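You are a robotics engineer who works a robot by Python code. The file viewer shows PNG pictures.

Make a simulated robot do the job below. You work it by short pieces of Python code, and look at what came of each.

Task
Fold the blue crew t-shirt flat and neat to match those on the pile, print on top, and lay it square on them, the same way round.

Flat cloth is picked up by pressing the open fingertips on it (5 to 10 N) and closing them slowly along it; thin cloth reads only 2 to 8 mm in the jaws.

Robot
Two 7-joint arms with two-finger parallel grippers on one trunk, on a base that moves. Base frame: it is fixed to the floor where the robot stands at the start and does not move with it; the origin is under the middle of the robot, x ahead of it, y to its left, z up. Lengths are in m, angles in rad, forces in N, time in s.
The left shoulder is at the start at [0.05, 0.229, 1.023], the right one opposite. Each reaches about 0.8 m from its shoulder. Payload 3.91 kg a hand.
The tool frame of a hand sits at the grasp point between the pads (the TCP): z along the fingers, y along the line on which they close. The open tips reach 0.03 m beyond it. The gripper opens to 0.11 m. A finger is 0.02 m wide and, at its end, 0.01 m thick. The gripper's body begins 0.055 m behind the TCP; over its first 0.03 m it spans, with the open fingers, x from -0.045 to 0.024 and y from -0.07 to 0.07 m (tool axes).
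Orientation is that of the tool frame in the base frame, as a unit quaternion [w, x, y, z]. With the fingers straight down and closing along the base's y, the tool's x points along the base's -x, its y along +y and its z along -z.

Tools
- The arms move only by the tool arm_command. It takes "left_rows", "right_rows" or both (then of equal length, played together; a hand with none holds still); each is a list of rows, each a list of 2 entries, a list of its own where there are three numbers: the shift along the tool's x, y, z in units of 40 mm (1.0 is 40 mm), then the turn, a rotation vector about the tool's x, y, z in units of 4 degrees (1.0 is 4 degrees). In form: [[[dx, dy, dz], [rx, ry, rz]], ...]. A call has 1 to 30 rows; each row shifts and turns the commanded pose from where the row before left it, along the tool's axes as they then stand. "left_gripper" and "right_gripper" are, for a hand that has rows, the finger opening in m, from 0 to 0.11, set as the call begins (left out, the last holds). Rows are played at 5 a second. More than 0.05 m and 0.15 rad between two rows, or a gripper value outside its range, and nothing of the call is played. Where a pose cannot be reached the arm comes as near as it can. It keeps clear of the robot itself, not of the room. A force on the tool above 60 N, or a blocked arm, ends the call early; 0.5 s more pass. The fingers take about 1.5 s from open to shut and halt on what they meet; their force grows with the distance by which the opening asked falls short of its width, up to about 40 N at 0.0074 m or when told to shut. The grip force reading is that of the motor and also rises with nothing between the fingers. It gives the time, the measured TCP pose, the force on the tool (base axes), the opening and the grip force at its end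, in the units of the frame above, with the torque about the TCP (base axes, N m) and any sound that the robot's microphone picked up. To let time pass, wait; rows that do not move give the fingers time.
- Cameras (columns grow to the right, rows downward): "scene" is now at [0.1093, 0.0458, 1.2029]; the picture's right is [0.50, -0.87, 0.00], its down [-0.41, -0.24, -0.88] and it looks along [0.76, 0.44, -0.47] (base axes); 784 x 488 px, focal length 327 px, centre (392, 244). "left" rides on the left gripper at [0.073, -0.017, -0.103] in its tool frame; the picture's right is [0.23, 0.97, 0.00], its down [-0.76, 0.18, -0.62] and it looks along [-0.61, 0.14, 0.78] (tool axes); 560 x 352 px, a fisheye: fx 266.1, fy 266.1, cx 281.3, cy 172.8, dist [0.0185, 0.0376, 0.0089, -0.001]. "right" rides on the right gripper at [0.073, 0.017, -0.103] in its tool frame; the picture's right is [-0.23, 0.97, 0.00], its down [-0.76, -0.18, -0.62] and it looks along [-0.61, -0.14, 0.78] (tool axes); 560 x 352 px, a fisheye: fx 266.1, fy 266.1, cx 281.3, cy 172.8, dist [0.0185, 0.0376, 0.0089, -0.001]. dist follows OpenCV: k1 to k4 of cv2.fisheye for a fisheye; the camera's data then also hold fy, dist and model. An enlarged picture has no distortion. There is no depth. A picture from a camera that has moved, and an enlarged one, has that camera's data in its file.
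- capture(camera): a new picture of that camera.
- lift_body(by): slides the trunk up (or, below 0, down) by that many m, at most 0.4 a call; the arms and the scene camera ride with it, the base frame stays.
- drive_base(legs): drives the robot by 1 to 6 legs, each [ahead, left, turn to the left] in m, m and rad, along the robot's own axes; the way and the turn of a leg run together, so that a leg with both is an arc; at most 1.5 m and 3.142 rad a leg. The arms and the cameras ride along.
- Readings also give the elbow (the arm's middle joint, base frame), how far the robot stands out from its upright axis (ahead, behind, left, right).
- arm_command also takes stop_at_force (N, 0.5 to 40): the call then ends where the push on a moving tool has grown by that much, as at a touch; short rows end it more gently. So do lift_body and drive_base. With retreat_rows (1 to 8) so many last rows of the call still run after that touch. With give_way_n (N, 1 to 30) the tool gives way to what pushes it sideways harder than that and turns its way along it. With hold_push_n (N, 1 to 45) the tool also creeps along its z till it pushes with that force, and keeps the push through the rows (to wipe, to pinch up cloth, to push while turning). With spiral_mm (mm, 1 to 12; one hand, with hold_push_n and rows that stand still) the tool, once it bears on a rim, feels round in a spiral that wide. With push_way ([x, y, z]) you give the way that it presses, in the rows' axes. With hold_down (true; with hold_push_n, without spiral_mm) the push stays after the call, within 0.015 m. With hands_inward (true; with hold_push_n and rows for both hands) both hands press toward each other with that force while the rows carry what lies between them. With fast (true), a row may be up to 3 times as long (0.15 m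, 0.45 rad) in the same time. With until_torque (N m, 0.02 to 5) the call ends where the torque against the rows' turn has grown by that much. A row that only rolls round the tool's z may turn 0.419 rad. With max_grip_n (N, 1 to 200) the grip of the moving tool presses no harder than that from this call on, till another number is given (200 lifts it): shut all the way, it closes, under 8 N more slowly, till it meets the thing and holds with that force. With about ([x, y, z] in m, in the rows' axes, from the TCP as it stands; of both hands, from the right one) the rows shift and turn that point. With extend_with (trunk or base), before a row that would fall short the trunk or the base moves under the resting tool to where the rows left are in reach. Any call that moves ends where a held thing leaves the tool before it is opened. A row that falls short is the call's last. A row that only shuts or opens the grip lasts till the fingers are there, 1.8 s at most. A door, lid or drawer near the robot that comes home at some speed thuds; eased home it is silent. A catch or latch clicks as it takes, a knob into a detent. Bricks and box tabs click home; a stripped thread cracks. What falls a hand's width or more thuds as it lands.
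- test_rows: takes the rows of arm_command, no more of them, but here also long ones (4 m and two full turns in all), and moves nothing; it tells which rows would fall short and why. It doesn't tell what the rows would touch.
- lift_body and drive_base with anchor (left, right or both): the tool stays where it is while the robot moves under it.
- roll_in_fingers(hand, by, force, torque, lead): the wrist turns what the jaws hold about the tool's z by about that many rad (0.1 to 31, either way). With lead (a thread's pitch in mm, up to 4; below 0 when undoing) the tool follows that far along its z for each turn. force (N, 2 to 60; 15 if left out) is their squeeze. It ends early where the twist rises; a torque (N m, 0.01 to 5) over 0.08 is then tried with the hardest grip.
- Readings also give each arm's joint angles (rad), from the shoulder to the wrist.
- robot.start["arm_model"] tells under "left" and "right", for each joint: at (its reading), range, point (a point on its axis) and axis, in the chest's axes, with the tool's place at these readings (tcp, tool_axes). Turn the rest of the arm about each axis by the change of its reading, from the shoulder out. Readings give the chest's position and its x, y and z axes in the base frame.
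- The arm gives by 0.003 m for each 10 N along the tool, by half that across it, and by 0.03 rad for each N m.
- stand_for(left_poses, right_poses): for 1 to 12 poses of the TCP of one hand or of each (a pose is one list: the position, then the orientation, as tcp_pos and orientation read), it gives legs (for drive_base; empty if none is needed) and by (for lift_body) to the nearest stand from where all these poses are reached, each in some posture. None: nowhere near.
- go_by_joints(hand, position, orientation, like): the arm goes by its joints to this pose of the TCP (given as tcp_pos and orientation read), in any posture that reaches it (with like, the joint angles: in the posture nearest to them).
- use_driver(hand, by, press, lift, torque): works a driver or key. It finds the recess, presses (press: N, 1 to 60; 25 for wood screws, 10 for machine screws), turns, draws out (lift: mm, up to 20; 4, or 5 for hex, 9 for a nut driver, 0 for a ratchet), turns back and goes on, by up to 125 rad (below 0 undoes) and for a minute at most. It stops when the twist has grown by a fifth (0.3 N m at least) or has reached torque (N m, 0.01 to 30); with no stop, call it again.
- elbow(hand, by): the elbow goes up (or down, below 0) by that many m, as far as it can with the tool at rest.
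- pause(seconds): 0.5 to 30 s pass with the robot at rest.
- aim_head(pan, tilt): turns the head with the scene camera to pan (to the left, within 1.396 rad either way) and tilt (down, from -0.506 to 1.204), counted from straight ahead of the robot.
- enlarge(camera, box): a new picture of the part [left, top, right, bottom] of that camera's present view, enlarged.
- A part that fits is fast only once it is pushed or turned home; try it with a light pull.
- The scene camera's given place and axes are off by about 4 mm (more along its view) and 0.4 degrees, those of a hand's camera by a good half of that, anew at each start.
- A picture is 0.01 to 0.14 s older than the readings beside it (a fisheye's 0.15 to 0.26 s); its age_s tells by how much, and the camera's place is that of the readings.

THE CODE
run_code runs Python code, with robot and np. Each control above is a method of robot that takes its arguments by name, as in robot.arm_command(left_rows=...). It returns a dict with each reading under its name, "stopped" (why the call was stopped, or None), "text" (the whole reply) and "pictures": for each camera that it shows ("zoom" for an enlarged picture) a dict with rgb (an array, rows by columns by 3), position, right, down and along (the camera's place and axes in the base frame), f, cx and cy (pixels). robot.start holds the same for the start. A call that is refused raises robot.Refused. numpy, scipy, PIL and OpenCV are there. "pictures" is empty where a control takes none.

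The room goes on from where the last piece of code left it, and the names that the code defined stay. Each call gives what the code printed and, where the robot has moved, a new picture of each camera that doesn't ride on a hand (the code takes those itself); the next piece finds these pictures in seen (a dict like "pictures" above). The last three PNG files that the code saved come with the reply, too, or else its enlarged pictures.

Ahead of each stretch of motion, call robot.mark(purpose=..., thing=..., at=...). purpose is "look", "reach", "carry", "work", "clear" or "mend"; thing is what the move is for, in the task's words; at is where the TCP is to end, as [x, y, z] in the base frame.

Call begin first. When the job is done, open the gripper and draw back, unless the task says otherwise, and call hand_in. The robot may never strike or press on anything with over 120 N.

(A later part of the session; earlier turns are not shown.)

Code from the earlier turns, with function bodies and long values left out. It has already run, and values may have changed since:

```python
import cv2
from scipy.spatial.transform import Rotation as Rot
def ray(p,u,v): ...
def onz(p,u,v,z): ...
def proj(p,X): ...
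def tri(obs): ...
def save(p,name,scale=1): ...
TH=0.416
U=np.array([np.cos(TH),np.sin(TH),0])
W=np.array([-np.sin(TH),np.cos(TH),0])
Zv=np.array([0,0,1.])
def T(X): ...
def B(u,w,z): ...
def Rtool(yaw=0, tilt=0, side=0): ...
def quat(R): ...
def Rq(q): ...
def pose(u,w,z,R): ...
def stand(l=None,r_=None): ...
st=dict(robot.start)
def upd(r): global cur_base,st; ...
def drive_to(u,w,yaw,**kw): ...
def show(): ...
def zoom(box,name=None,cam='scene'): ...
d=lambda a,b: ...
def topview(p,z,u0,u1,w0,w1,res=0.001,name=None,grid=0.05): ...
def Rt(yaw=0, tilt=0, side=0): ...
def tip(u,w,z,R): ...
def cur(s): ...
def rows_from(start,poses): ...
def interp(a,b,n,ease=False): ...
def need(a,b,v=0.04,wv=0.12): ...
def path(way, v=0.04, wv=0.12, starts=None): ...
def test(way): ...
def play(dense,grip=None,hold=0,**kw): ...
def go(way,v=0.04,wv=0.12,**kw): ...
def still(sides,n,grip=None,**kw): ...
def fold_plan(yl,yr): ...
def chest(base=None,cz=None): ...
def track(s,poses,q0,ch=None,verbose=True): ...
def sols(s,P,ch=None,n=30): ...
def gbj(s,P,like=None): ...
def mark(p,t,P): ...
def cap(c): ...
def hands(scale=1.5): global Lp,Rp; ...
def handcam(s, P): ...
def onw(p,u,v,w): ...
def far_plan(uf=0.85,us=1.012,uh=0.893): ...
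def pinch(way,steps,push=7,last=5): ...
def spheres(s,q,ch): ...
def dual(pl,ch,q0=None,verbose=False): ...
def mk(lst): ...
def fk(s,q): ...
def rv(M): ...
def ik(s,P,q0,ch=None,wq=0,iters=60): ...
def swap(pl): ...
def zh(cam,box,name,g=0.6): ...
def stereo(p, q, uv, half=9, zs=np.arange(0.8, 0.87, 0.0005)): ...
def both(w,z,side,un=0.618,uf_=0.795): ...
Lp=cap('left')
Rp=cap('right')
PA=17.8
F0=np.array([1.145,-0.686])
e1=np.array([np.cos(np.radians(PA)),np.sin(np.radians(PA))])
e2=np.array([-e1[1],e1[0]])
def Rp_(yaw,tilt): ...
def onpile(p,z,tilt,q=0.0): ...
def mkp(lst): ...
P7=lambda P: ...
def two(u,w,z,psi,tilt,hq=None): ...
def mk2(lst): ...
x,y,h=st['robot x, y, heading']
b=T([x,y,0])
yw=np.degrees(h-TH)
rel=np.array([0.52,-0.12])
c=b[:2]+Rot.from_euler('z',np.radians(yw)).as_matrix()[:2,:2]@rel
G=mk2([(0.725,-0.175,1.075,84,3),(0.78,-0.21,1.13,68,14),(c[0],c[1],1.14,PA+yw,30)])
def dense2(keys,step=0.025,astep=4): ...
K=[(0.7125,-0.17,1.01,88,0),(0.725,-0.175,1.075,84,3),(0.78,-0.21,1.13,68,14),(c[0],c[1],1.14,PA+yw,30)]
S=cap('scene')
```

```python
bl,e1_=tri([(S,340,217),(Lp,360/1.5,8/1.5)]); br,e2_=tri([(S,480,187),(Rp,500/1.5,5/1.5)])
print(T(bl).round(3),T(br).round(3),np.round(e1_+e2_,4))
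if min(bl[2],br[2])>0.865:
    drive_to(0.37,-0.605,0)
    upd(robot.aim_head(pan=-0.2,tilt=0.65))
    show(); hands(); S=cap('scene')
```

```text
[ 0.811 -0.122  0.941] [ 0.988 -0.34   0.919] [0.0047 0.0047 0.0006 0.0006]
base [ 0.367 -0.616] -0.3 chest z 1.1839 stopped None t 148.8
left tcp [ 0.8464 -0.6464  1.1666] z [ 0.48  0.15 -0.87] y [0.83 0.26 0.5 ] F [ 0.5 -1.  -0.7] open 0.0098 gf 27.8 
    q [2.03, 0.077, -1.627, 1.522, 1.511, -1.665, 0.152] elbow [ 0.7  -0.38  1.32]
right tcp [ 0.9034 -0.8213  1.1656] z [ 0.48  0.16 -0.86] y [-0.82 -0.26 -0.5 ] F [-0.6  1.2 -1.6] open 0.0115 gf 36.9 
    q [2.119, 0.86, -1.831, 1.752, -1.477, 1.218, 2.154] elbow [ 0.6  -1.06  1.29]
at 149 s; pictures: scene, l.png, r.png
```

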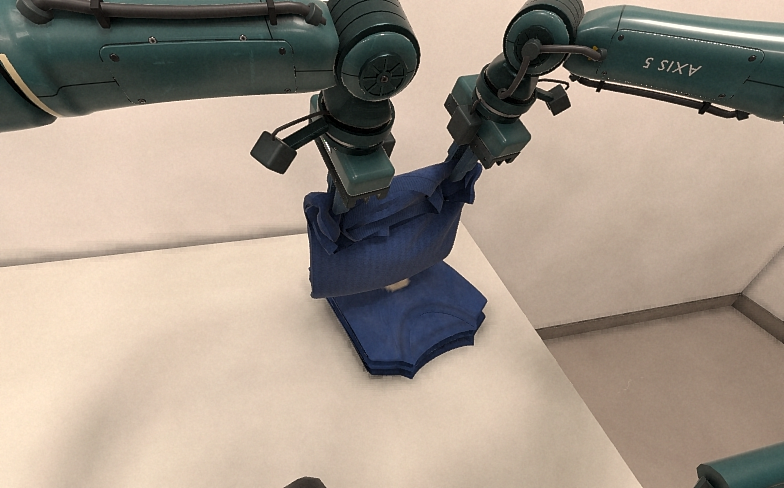

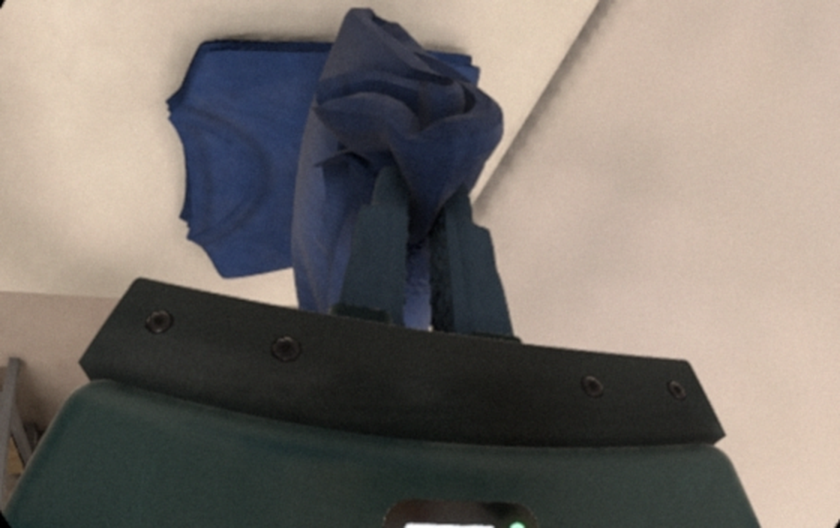

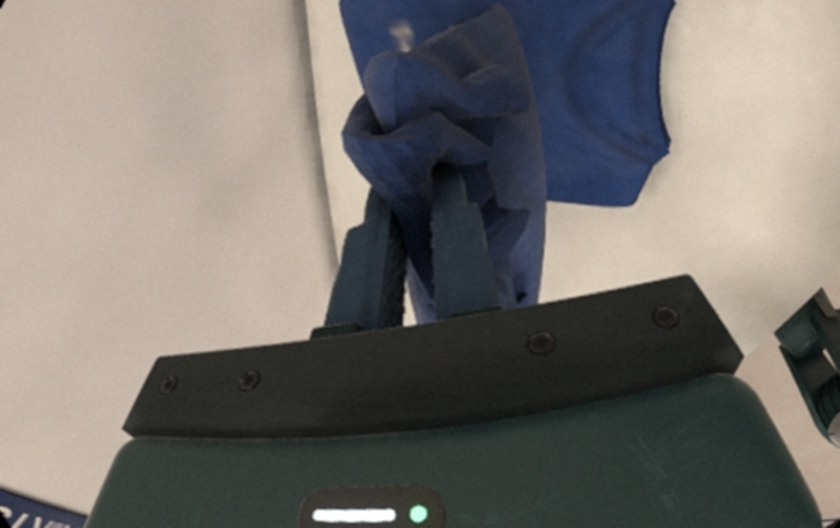

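```python
def PQ(X): X=T(X); d=X[:2]-F0; return np.array([d@e1,d@e2,X[2]])
def pileview(p,z,res=0.0007,p0=-0.42,p1=0.08,q0=-0.2,q1=0.2):
    ps=np.arange(p1,p0,-res); qs=np.arange(q1,q0,-res); PP,QQ=np.meshgrid(ps,qs,indexing='ij')
    uw=F0+PP[...,None]*e1+QQ[...,None]*e2; X=uw[...,:1]*U+uw[...,1:]*W+z*Zv
    px=proj(p,X.reshape(-1,3)).reshape(len(ps),len(qs),2).astype(np.float32)
    im=np.ascontiguousarray((255*(cv2.remap(p['rgb'],px[...,0],px[...,1],cv2.INTER_CUBIC)/255.)**0.7).astype(np.uint8))
    f=lambda a,b:(int(round((q1-b)/res)),int(round((p1-a)/res)))
    ol=[(0,0.138),(0,-0.138),(-0.305,-0.138),(-0.352,-0.071),(-0.335,0),(-0.352,0.071),(-0.305,0.138)]
    cv2.polylines(im,[np.array([f(*o) for o in ol])],True,(255,255,0),1)
    for g in np.arange(-0.4,0.06,0.05): cv2.putText(im,'%.2f'%g,(0,f(g,0)[1]+4),0,0.35,(255,0,0),1)
    for g in np.arange(-0.15,0.16,0.05): cv2.putText(im,'%.2f'%g,(f(0,g)[0]-12,10),0,0.35,(255,0,0),1)
    return im
save(np.hstack([pileview(p_,0.845,0.0009) for p_ in(S,Lp,Rp)]),'top.png')
bl,e1_=tri([(S,312,298),(Lp,360/1.5,8/1.5)]); br,e2_=tri([(S,450,255),(Rp,500/1.5,5/1.5)]); print(PQ(bl).round(3),PQ(br).round(3),np.round(e1_+e2_,4))
for s in('left','right'): P=cur(s); print(PQ(P[0]+0.03*P[1][:,2]).round(3))
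for nm,o in {'neck l':[(S,413,362),(Lp,170/1.5,108/1.5)],'sh r':[(S,487,299),(Lp,223/1.5,277/1.5),(Rp,634/1.5,205/1.5)],'neck r':[(S,480,322),(Lp,181/1.5,217/1.5),(Rp,668/1.5,153/1.5)]}.items():
    X,e=tri(o); print(nm,PQ(X).round(3),np.round(e,4))
```

```text
[-0.211  0.18   0.942] [-0.22  -0.102  0.928] [0.0038 0.0038 0.0015 0.0015]
[-0.257  0.129  1.141]
[-0.256 -0.055  1.14 ]
neck l [-0.354  0.069  0.86 ] [0.0001 0.0001]
sh r [-0.349 -0.007  1.015] [0.0513 0.0242 0.031 ]
neck r [-0.364 -0.006  0.947] [0.0353 0.0145 0.0226]
at 149 s; pictures: top.png
```

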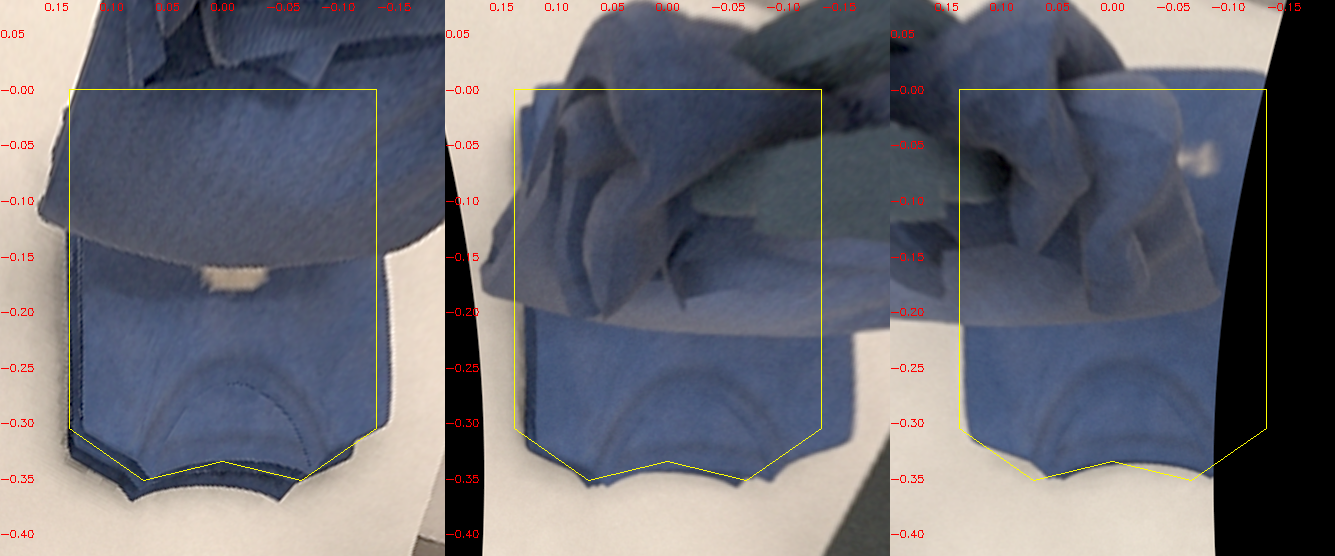

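```python
F0=F0-0.012*e2
def K_(p,z,t,q=0.0):
    a=F0+p*e1+q*e2; return (a[0],a[1],z,PA,t)
def nowK():
    tp=[T(cur(s)[0]+0.03*cur(s)[1][:,2]) for s in('left','right')]; m=(tp[0]+tp[1])/2; d=tp[0]-tp[1]
    return (m[0],m[1],m[2],np.degrees(np.arctan2(-d[0],d[1])),np.degrees(np.arctan2(T(cur('left')[1][:,2])[:2]@e1,-cur('left')[1][2,2])))
print(np.round(nowK(),3))
for t in (45,50,55,60):
    keys=[K_(-0.14,1.13,42),K_(-0.025,1.115,t),K_(-0.025,1.085,t),K_(-0.075,1.035,t-8),K_(-0.135,0.977,t-22),K_(-0.185,0.927,15),K_(-0.215,0.895,4),K_(-0.235,0.868,0),K_(-0.27,0.868,0)]
    print(t); test(mk2(keys))
```

```text
[ 0.889 -0.729  1.14  18.089 30.092]
45
every row is in reach
50
every row is in reach
55
every row is in reach
60
every row is in reach
at 149 s; pictures: scene
```

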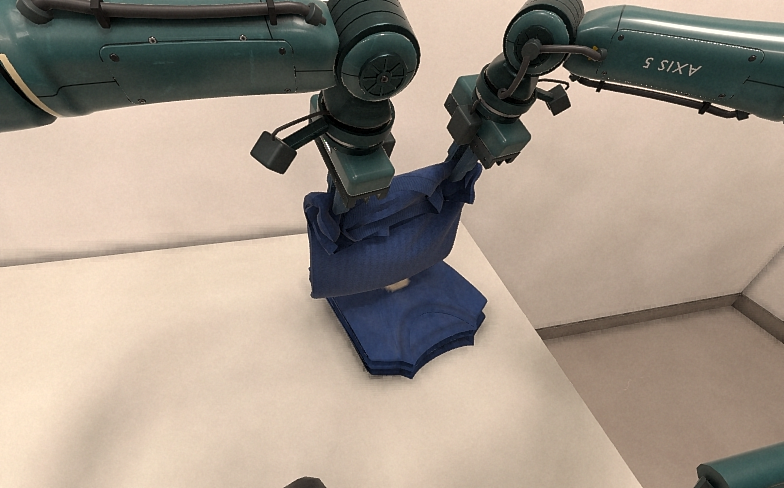

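```python
mark('carry','folded blue t-shirt onto the pile',mk2([K_(-0.235,0.868,0)])['left'][0])
play(dense2([nowK(),K_(-0.14,1.13,42),K_(-0.04,1.112,51),K_(-0.028,1.10,52)],step=0.02))
show(); hands(); S=cap('scene'); Zs=zoom([290,150,490,380],'z1.png')
```

```text
base [ 0.367 -0.616] -0.3 chest z 1.1841 stopped None t 152.3
left tcp [ 1.0711 -0.625   1.1183] z [ 0.75  0.24 -0.62] y [0.59 0.19 0.78] F [ 0.4 -1.1 -0.6] open 0.0095 gf 26.0 
    q [1.784, -0.183, -1.868, 0.689, 1.093, -1.218, -0.236] elbow [ 0.72 -0.46  1.24]
right tcp [ 1.127  -0.8013  1.1183] z [ 0.75  0.24 -0.62] y [-0.59 -0.18 -0.79] F [-1.1  0.9 -2.2] open 0.0115 gf 36.2 
    q [1.733, 0.426, -1.745, 0.873, -1.539, 0.688, 1.765] elbow [ 0.7  -0.95  1.23]
at 154 s; pictures: scene, l.png, r.png, z1.png
```

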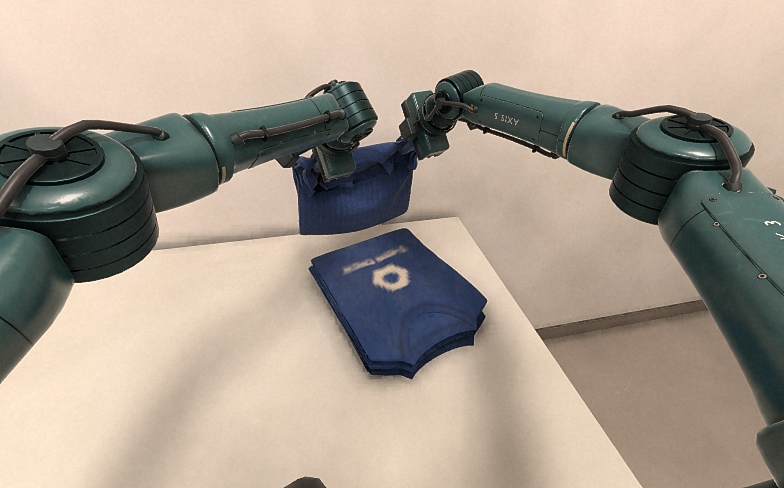

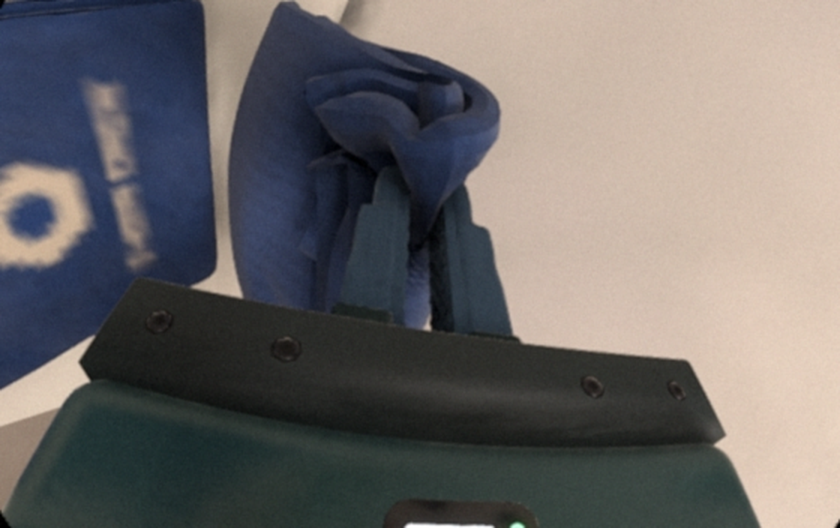

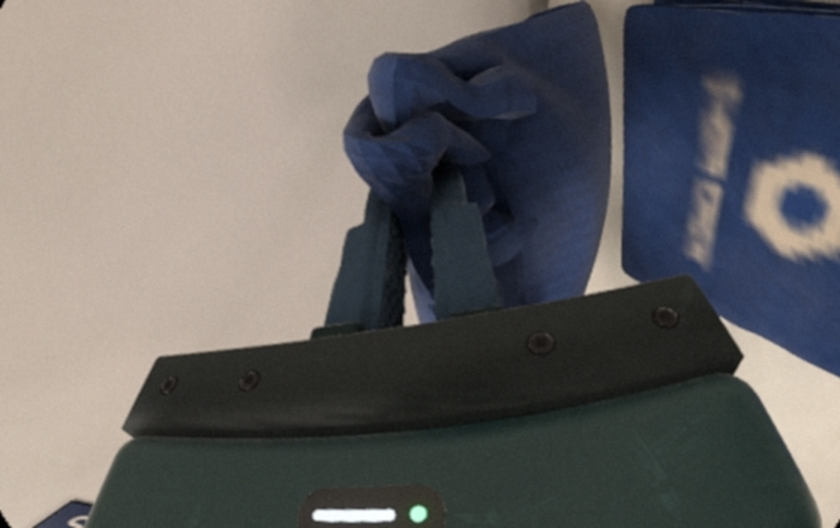

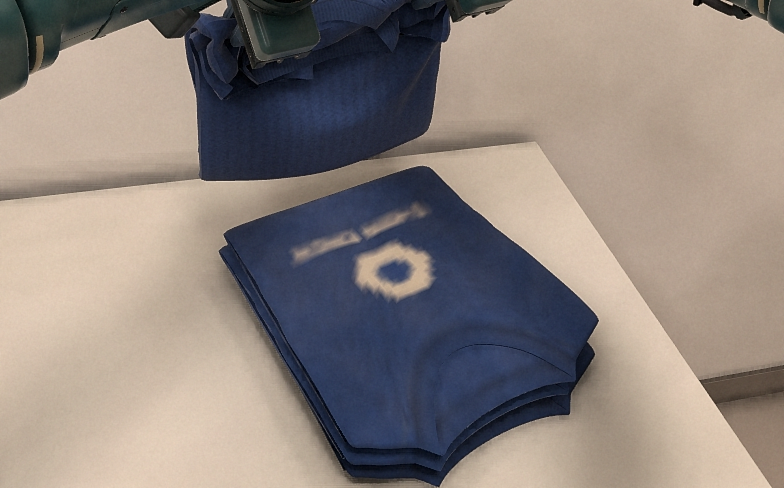

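```python
SP=S; ZP=Zs; LP0=Lp; RP0=Rp
for nm,o in {'bl':[(Zs,202,180),(Lp,283/1.5,2/1.5)],'br':[(Zs,429,132),(Rp,585/1.5,3/1.5)],
 'logo':[(Zs,394,271),(Lp,30/1.5,216/1.5),(Rp,806/1.5,208/1.5)],
 'pile fold r':[(Zs,426,166),(Lp,215/1.5,272/1.5),(Rp,626/1.5,9/1.5)],
 'pile fold l':[(Zs,225,232),(Lp,202/1.5,3/1.5),(Rp,623/1.5,270/1.5)]}.items():
    X,e=tri(o); print(nm,PQ(X).round(3),np.round(e,4))
save(np.hstack([pileview(p_,0.853,0.0009) for p_ in(Zs,Lp,Rp)]),'top.png')
```

```text
bl [0.04  0.141 0.899] [0.0041 0.0041]
br [ 0.02  -0.136  0.889] [0.0035 0.0035]
logo [-0.152  0.002  0.854] [0.0059 0.0062 0.0032]
pile fold r [-0.003 -0.126  0.859] [0.007  0.0073 0.0072]
pile fold l [-0.002  0.136  0.855] [0.0044 0.0058 0.0043]
at 154 s; pictures: top.png
```

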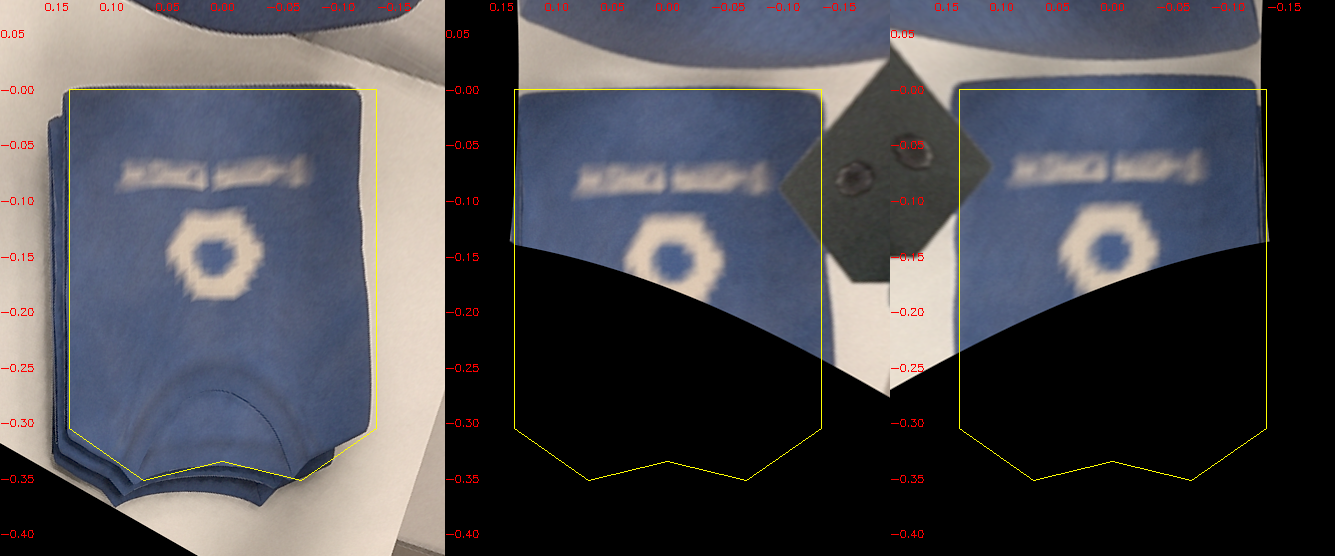

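```python
play(dense2([nowK(),K_(-0.042,1.068,52,0.001),K_(-0.085,1.025,44,0.001),K_(-0.138,0.975,30,0.001),K_(-0.18,0.932,16,0.001)],step=0.014))
show(); hands(); S=cap('scene'); Zs=zoom([280,190,510,390],'z1.png')
```

```text
base [ 0.367 -0.616] -0.3 chest z 1.1844 stopped None t 158.2
left tcp [ 0.9426 -0.666   0.9607] z [ 0.27  0.08 -0.96] y [0.91 0.3  0.28] F [ 0.6 -0.7 -0.3] open 0.0084 gf 38.2 
    q [1.585, -0.098, -1.761, 0.953, 1.412, -1.367, -0.159] elbow [ 0.73 -0.43  1.18]
right tcp [ 0.998  -0.8426  0.9615] z [ 0.27  0.09 -0.96] y [-0.91 -0.3  -0.28] F [-0.3  1.1 -1.1] open 0.0112 gf 35.4 
    q [1.677, 0.572, -1.915, 1.161, -1.442, 1.068, 1.819] elbow [ 0.69 -0.99  1.21]
at 158 s; pictures: scene, l.png, r.png, z1.png
```

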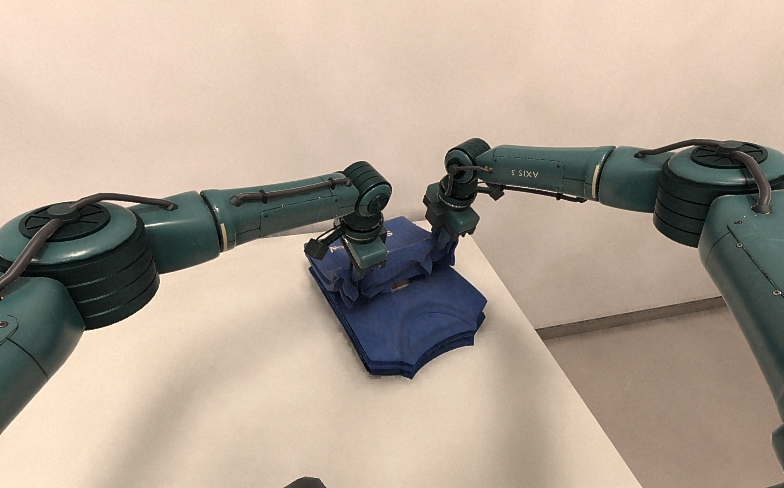

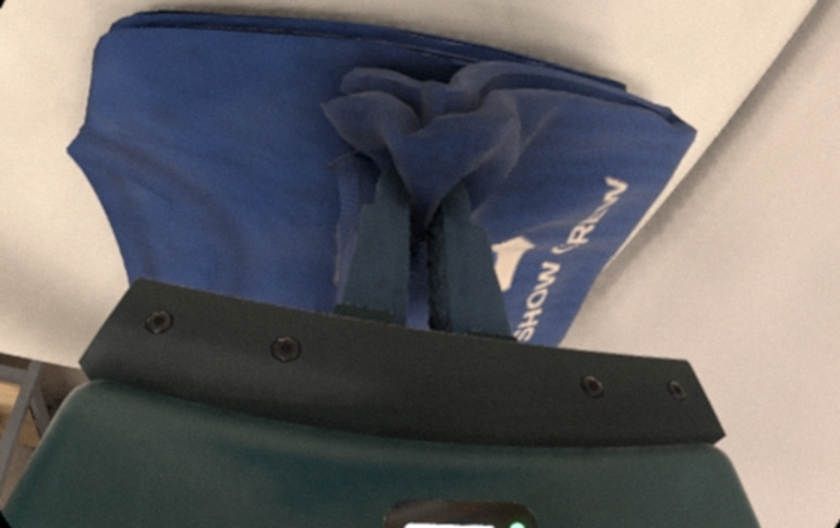

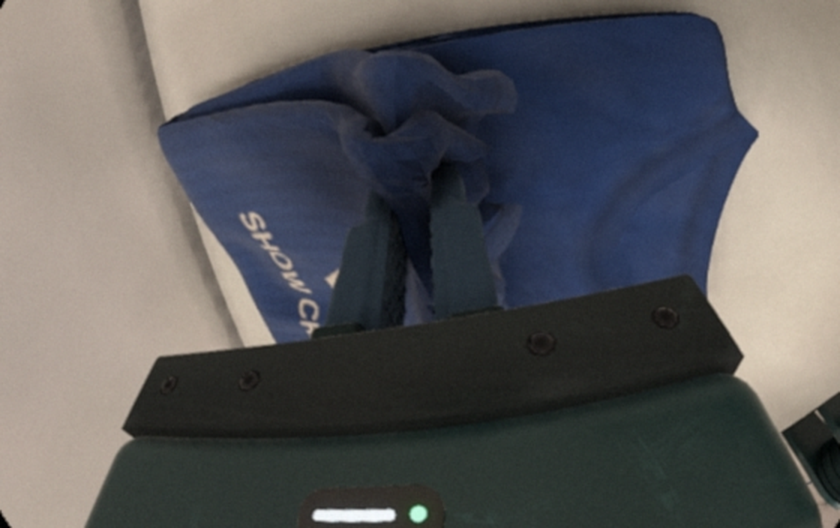

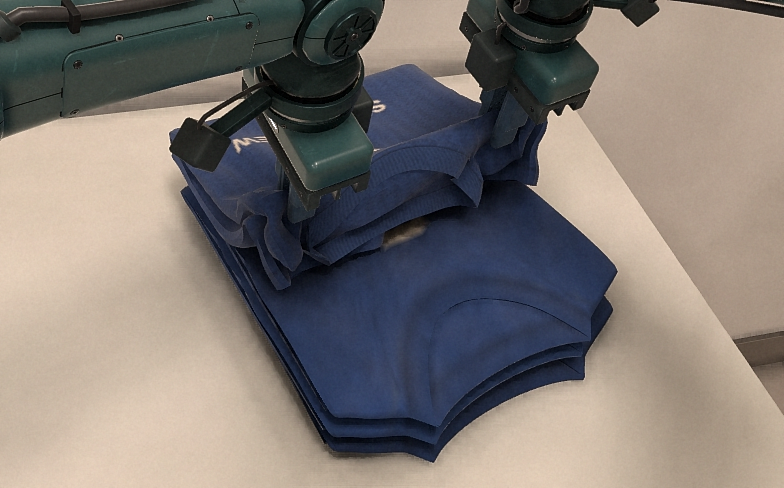

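```python
for nm,o in {'fold l':[(Zs,169,133),(Lp,696/1.5,131/1.5)],'fold r':[(Zs,411,64),(Rp,160/1.5,129/1.5)],'S':[(Zs,381,105),(Rp,250/1.5,218/1.5)],'W':[(Zs,236,146),(Lp,618/1.5,183/1.5)]}.items():
    X,e=tri(o); print(nm,PQ(X).round(3),np.round(e,4))
save(np.hstack([pileview(p_,0.872,0.0009) for p_ in(Zs,Lp,Rp)]),'top.png')
```

```text
fold l [0.064 0.136 0.857] [0.004 0.004]
fold r [ 0.031 -0.131  0.872] [0.0019 0.0019]
S [-0.033 -0.056  0.883] [0.0034 0.0034]
W [-0.141  0.13   0.976] [0.002 0.002]
at 158 s; pictures: top.png
```

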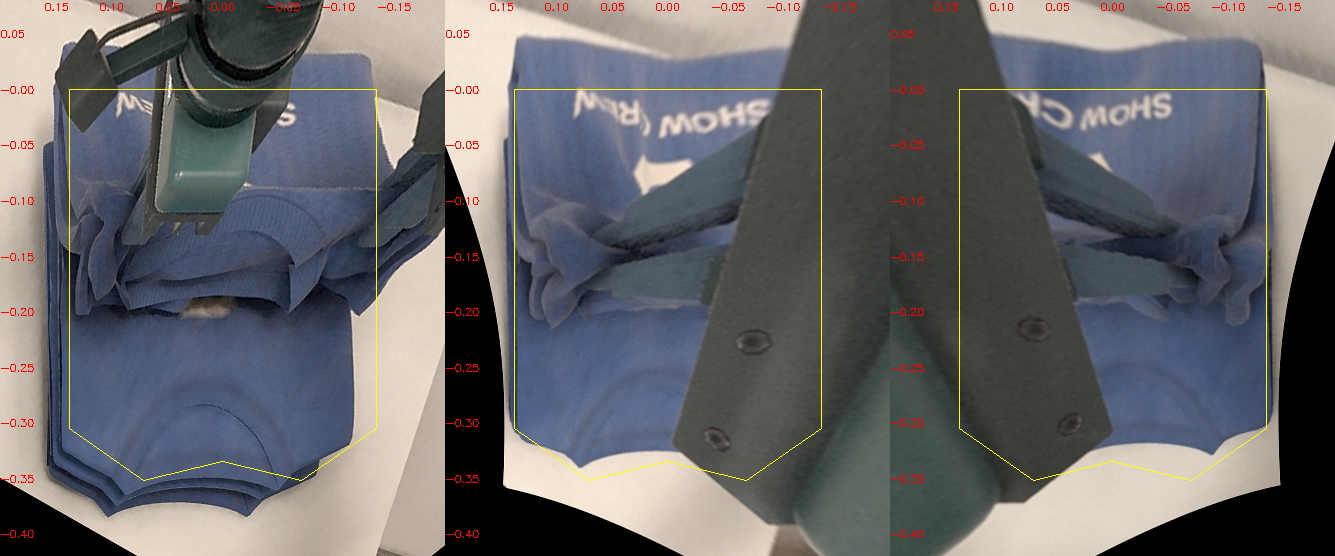

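```python
play(dense2([nowK(),K_(-0.21,0.905,6,0.001),K_(-0.232,0.885,0,0.001)],step=0.01))
show(); hands(); S=cap('scene'); Zs=zoom([280,190,510,390])
save(np.hstack([pileview(p_,0.872,0.0009) for p_ in(Zs,Lp,Rp)]),'top.png')
```

```text
base [ 0.367 -0.616] -0.3 chest z 1.1844 stopped None t 160.6
left tcp [ 0.9005 -0.6786  0.918 ] z [ 0.01  0.   -1.  ] y [0.95 0.31 0.01] F [3.  0.  6.5] open 0.0084 gf 38.2 
    q [1.464, -0.112, -1.677, 0.88, 1.545, -1.428, -0.253] elbow [ 0.72 -0.44  1.15]
right tcp [ 0.9559 -0.8556  0.9158] z [ 0.  0. -1.] y [-0.95 -0.3   0.  ] F [1.3 2.2 1.6] open 0.0109 gf 34.4 
    q [1.613, 0.515, -1.951, 1.068, -1.358, 1.278, 1.772] elbow [ 0.7  -0.98  1.19]
at 161 s; pictures: scene, l.png, r.png, top.png
```

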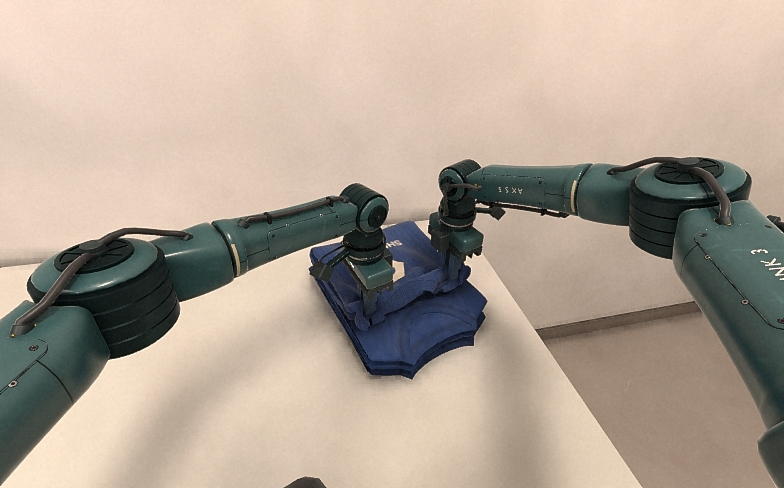

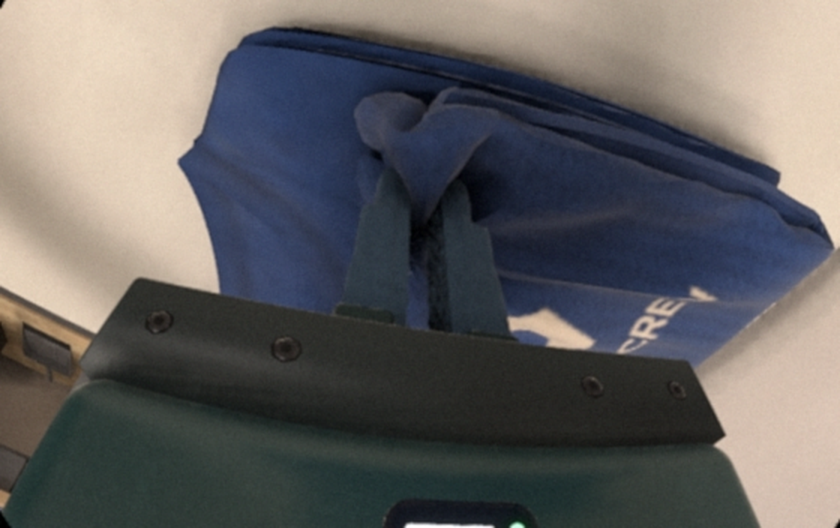

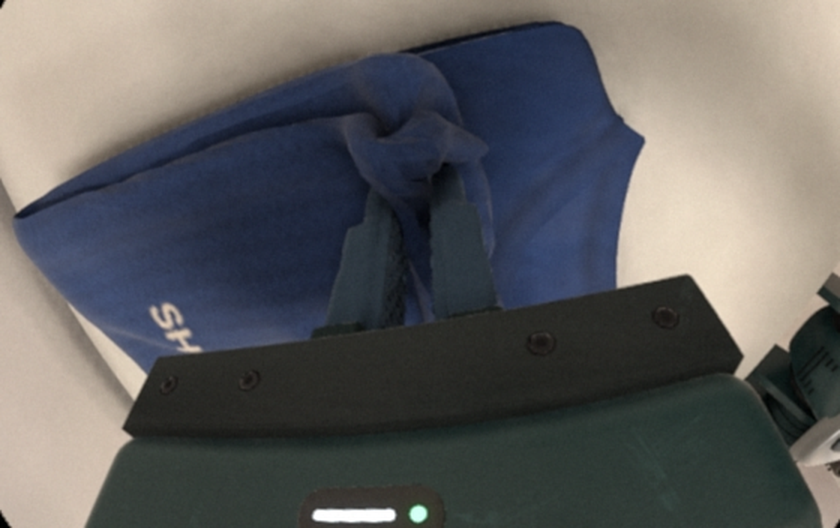

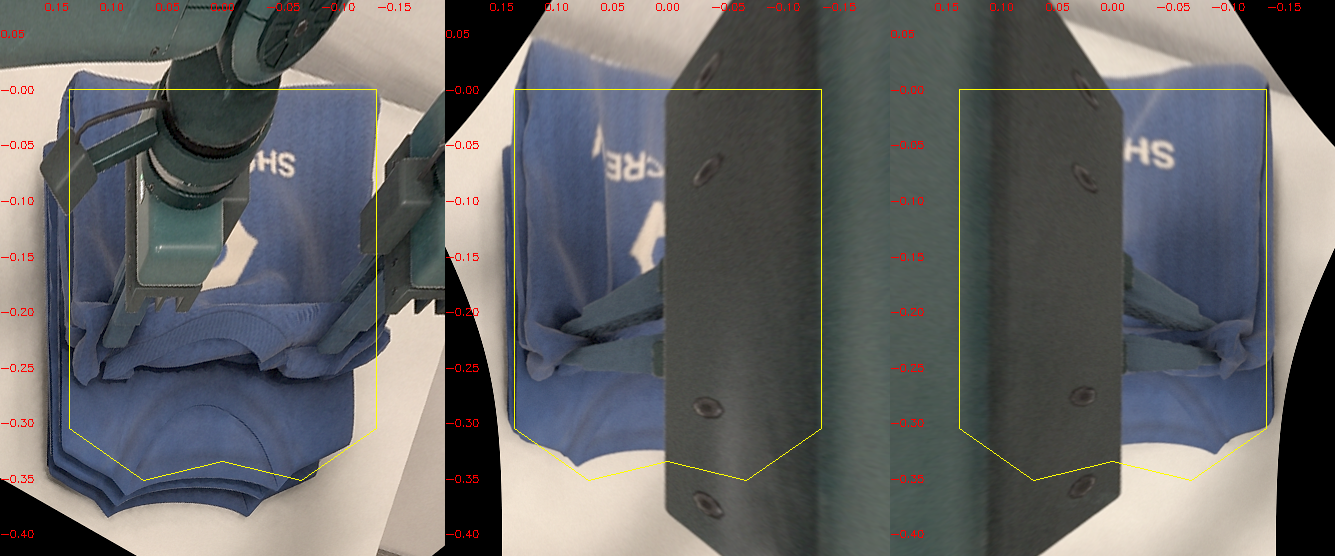

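```python
zh('scene',[335,240,485,345],'z1.png',0.7); zh('left',[180,20,380,200],'z2.png'); zh('right',[190,10,390,190],'z3.png');
```

```text
at 161 s; pictures: z1.png, z2.png, z3.png
```

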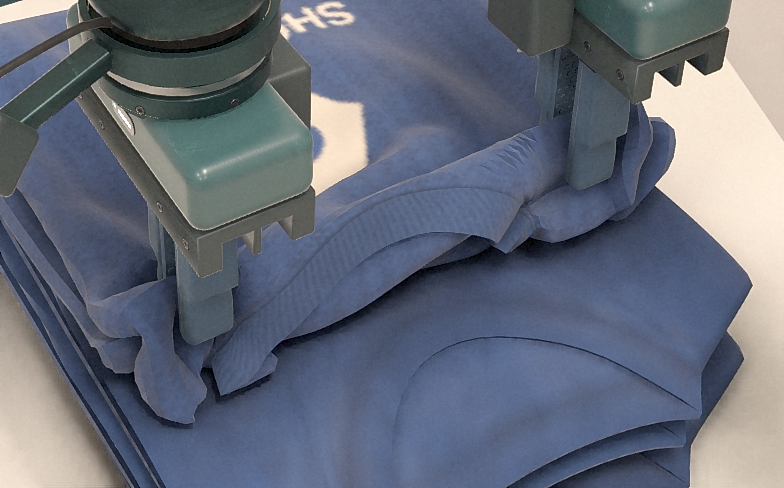

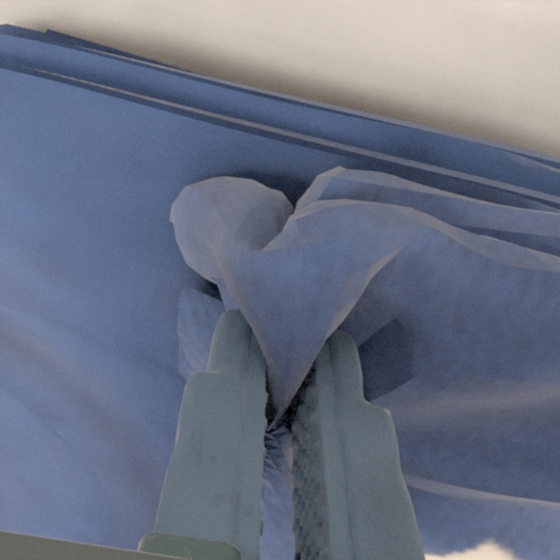

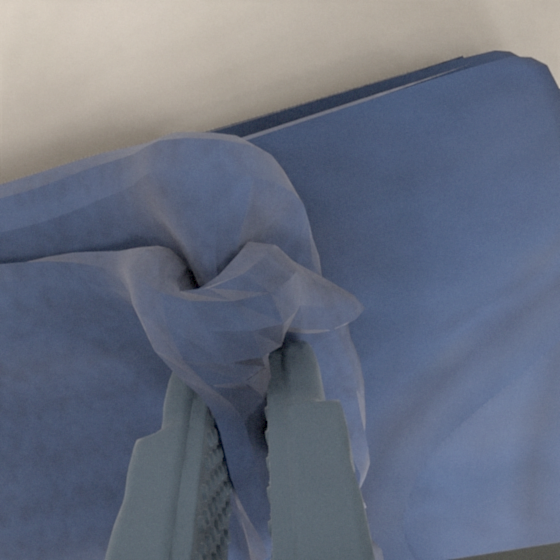

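```python
Kup=K_(-0.218,0.94,-9,0.001)
mark('mend','tucked-under hem of the blue t-shirt',mk2([Kup])['left'][0])
D=dense2([nowK(),K_(-0.228,0.905,-3,0.001),Kup],step=0.012,astep=3)
r=test(D)
if 'every row' in r['text']: play(D)
show(); hands(); zh('scene',[335,230,485,335],'z1.png',0.7);
```

```text
every row is in reach
base [ 0.367 -0.616] -0.3 chest z 1.1843 stopped None t 162.6
left tcp [ 0.9163 -0.6749  0.9663] z [-0.16 -0.05 -0.99] y [ 0.94  0.3  -0.17] F [ 0.7 -0.5 -0.5] open 0.0081 gf 36.6 
    q [1.51, -0.222, -1.562, 0.539, 1.665, -1.613, -0.494] elbow [ 0.72 -0.47  1.17]
right tcp [ 0.9741 -0.8497  0.9684] z [-0.15 -0.05 -0.99] y [-0.94 -0.3   0.16] F [ 0.3  1.2 -0.5] open 0.0109 gf 32.9 
    q [1.641, 0.318, -1.927, 0.703, -1.271, 1.571, 1.604] elbow [ 0.72 -0.92  1.2 ]
at 164 s; pictures: scene, l.png, r.png, z1.png
```

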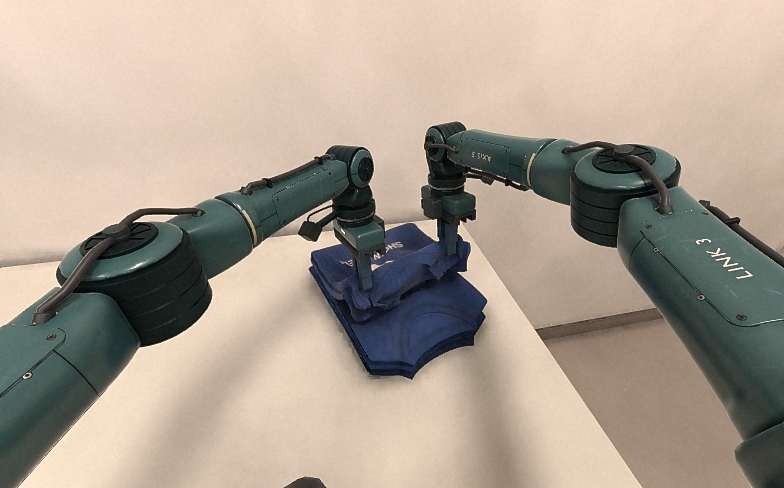

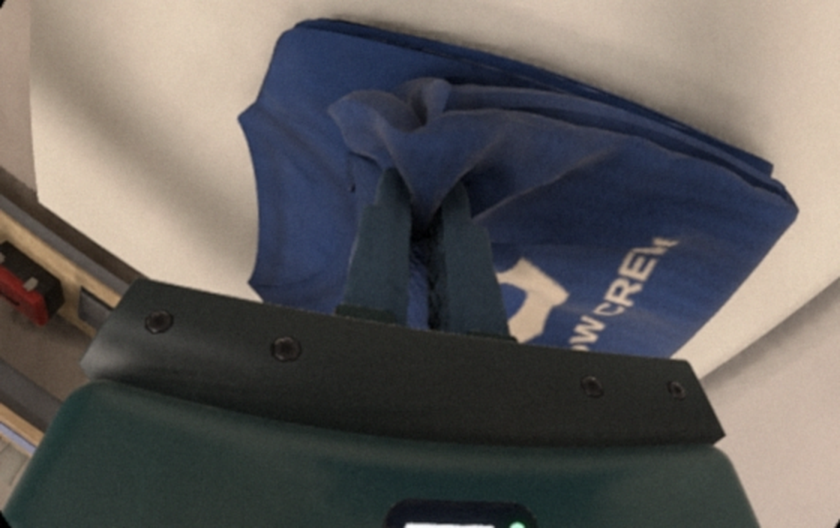

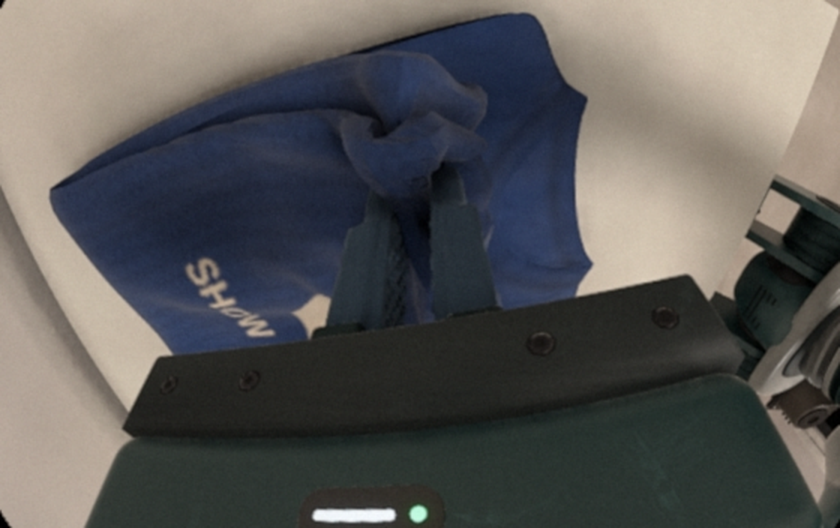

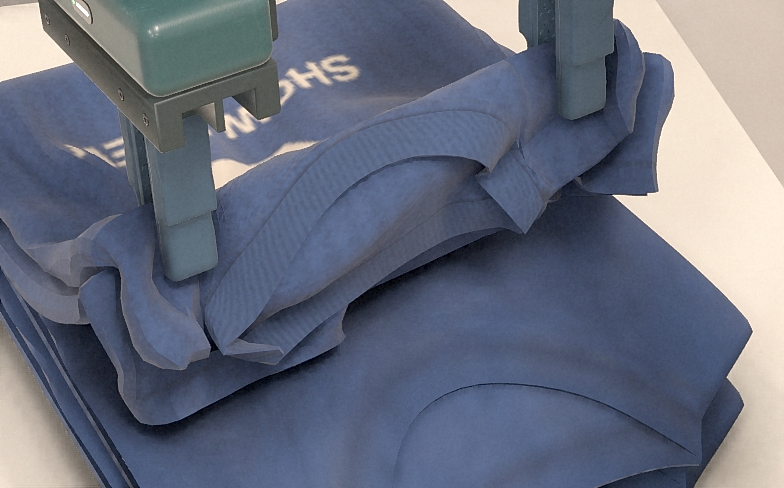

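```python
Zs=zh('scene',[335,230,485,335],'z1.png',0.7)
zl=zh('left',[190,20,370,180],'z2.png'); zr=zh('right',[200,10,380,170],'z3.png')
for nm,o in {'hem l':[(Zs,150,425),(Lp,425/1.5,79/1.5)],'hem l2':[(Zs,150,425),(Lp,375/1.5,91/1.5)],'sh l':[(Zs,208,352),(Lp,330/1.5,108/1.5)],'hem r':[(Zs,658,193),(Rp,487/1.5,93/1.5)],'hem r2':[(Zs,658,193),(Rp,430/1.5,56/1.5)],'neck r':[(Zs,527,234),(Rp,494/1.5,228/1.5)]}.items():
    X,e=tri(o); print(nm,PQ(X).round(3),np.round(e,4))
for z in (0.86,0.88,0.9): print(z,PQ(onz(Zs,150,425,z)).round(3),PQ(onz(Zs,343,340,z)).round(3),PQ(onz(Zs,658,193,z)).round(3))
```

```text
hem l [-0.236  0.124  0.867] [0.0028 0.0028]
hem l2 [-0.254  0.125  0.892] [0.009 0.009]
sh l [-0.263  0.113  0.928] [0.0014 0.0014]
hem r [-0.258 -0.113  0.902] [0.002 0.002]
hem r2 [-0.24  -0.131  0.879] [0.0017 0.0017]
neck r [-0.251 -0.044  0.905] [0.0001 0.0001]
0.86 [-0.23   0.125  0.86 ] [-0.229  0.033  0.86 ] [-0.223 -0.146  0.86 ]
0.88 [-0.246  0.131  0.88 ] [-0.245  0.043  0.88 ] [-0.239 -0.13   0.88 ]
0.9 [-0.261  0.136  0.9  ] [-0.261  0.052  0.9  ] [-0.255 -0.113  0.9  ]
at 164 s; pictures: z1.png, z2.png, z3.png
```

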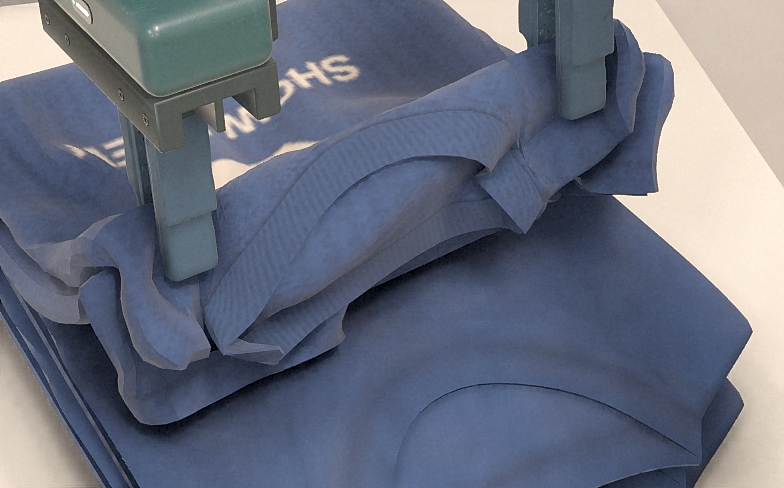

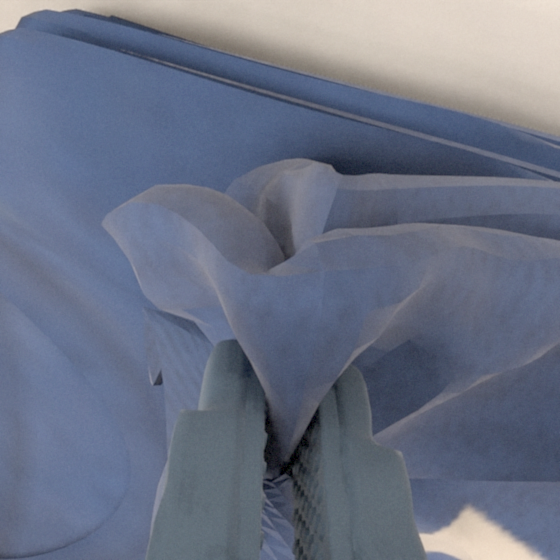

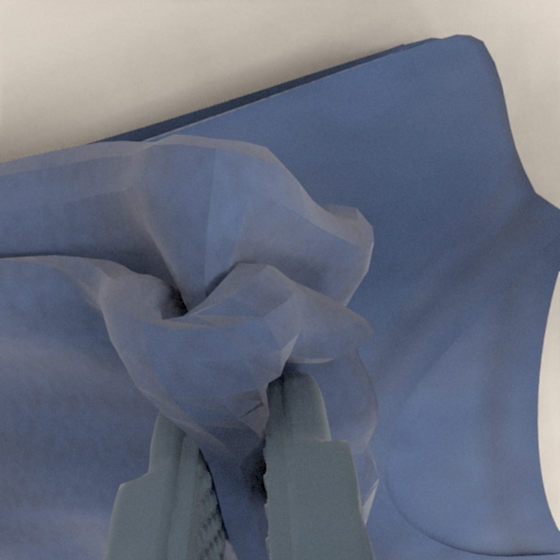

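```python
D=dense2([nowK(),K_(-0.2,0.926,-7,0.001),K_(-0.185,0.908,-4,0.001),K_(-0.178,0.893,-3,0.001)],step=0.008,astep=3)
r=test(D)
if 'every row' in r['text']: play(D)
show(); hands(); Zs=zh('scene',[320,215,490,335],'z1.png',0.7);
```

```text
every row is in reach
base [ 0.367 -0.616] -0.3 chest z 1.1798 stopped None t 166.1
left tcp [ 0.9511 -0.6612  0.9265] z [-0.05 -0.02 -1.  ] y [ 0.95  0.3  -0.05] F [-0.6 -1.3  5.3] open 0.0084 gf 37.4 
    q [1.485, -0.367, -1.868, 0.202, 1.859, -1.471, -0.695] elbow [ 0.7  -0.51  1.15]
right tcp [ 1.0074 -0.8379  0.9246] z [-0.06 -0.02 -1.  ] y [-0.95 -0.31  0.06] F [-1.3  1.3  3.2] open 0.0109 gf 33.2 
    q [1.524, 0.168, -1.902, 0.394, -1.278, 1.461, 1.457] elbow [ 0.73 -0.88  1.16]
at 166 s; pictures: scene, l.png, r.png, z1.png
```

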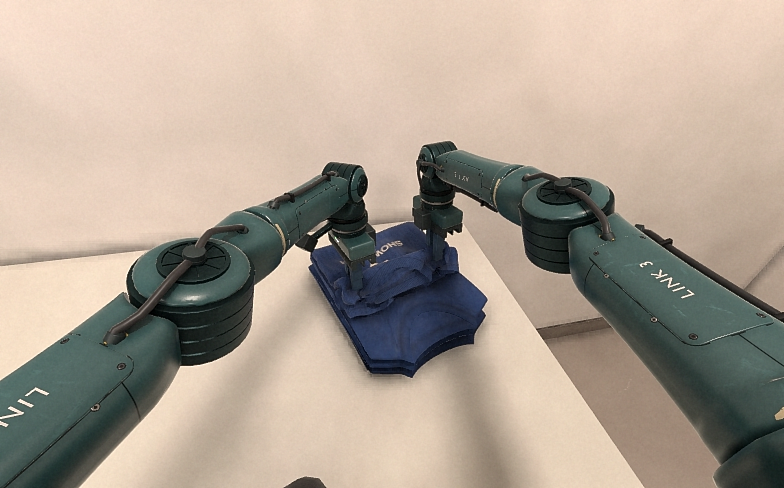

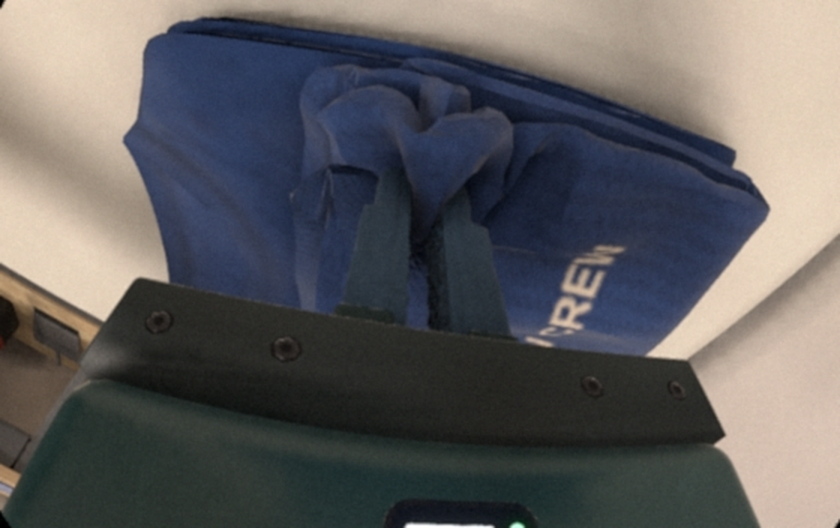

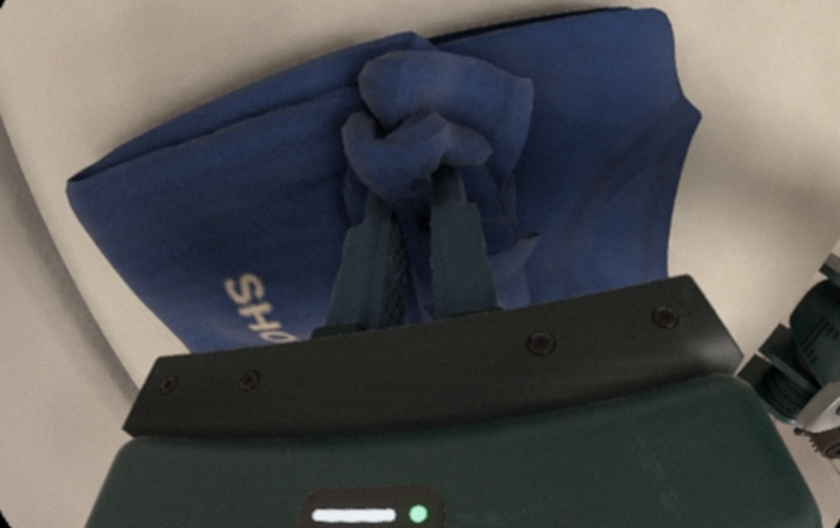

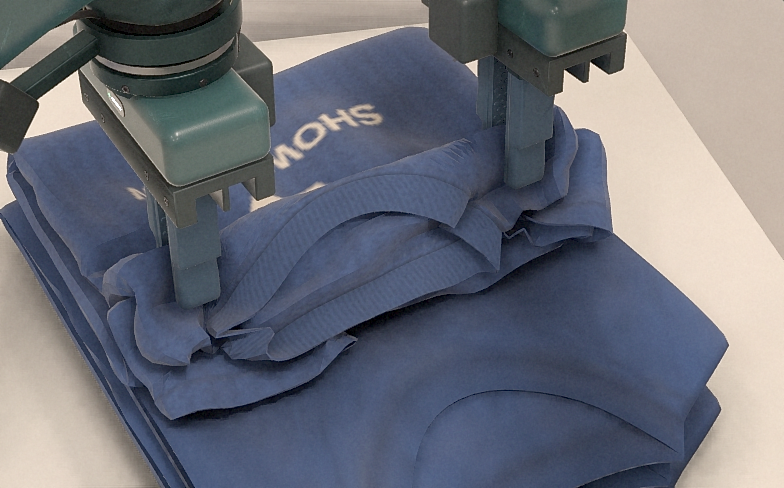

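```python
mark('clear','folded blue t-shirt',mk2([K_(-0.2,0.9,0)])['left'][0])
play(mk2([K_(-0.182,0.899,-2,0.001),K_(-0.187,0.899,-2,0.001)]),grip={'left':0.025,'right':0.027})
play(mk2([K_(-0.192,0.899,-2,0.001),K_(-0.198,0.899,-2,0.001)]),grip={'left':0.045,'right':0.047})
show(); hands(); Zs=zh('scene',[320,215,490,335],'z1.png',0.7);
```

```text
base [ 0.367 -0.616] -0.3 chest z 1.1799 stopped None t 168.0
left tcp [ 0.9323 -0.6681  0.929 ] z [-0.04 -0.01 -1.  ] y [ 0.95  0.31 -0.04] F [ 0.8 -0.1  0.1] open 0.0454 gf 0.1 
    q [1.55, -0.209, -1.866, 0.599, 1.836, -1.407, -0.461] elbow [ 0.72 -0.47  1.17]
right tcp [ 0.9891 -0.8444  0.9279] z [-0.03 -0.01 -1.  ] y [-0.95 -0.31  0.03] F [0.4 0.6 0.5] open 0.0468 gf 0.1 
    q [1.588, 0.351, -1.916, 0.761, -1.306, 1.382, 1.63] elbow [ 0.71 -0.93  1.18]
at 168 s; pictures: scene, l.png, r.png, z1.png
```

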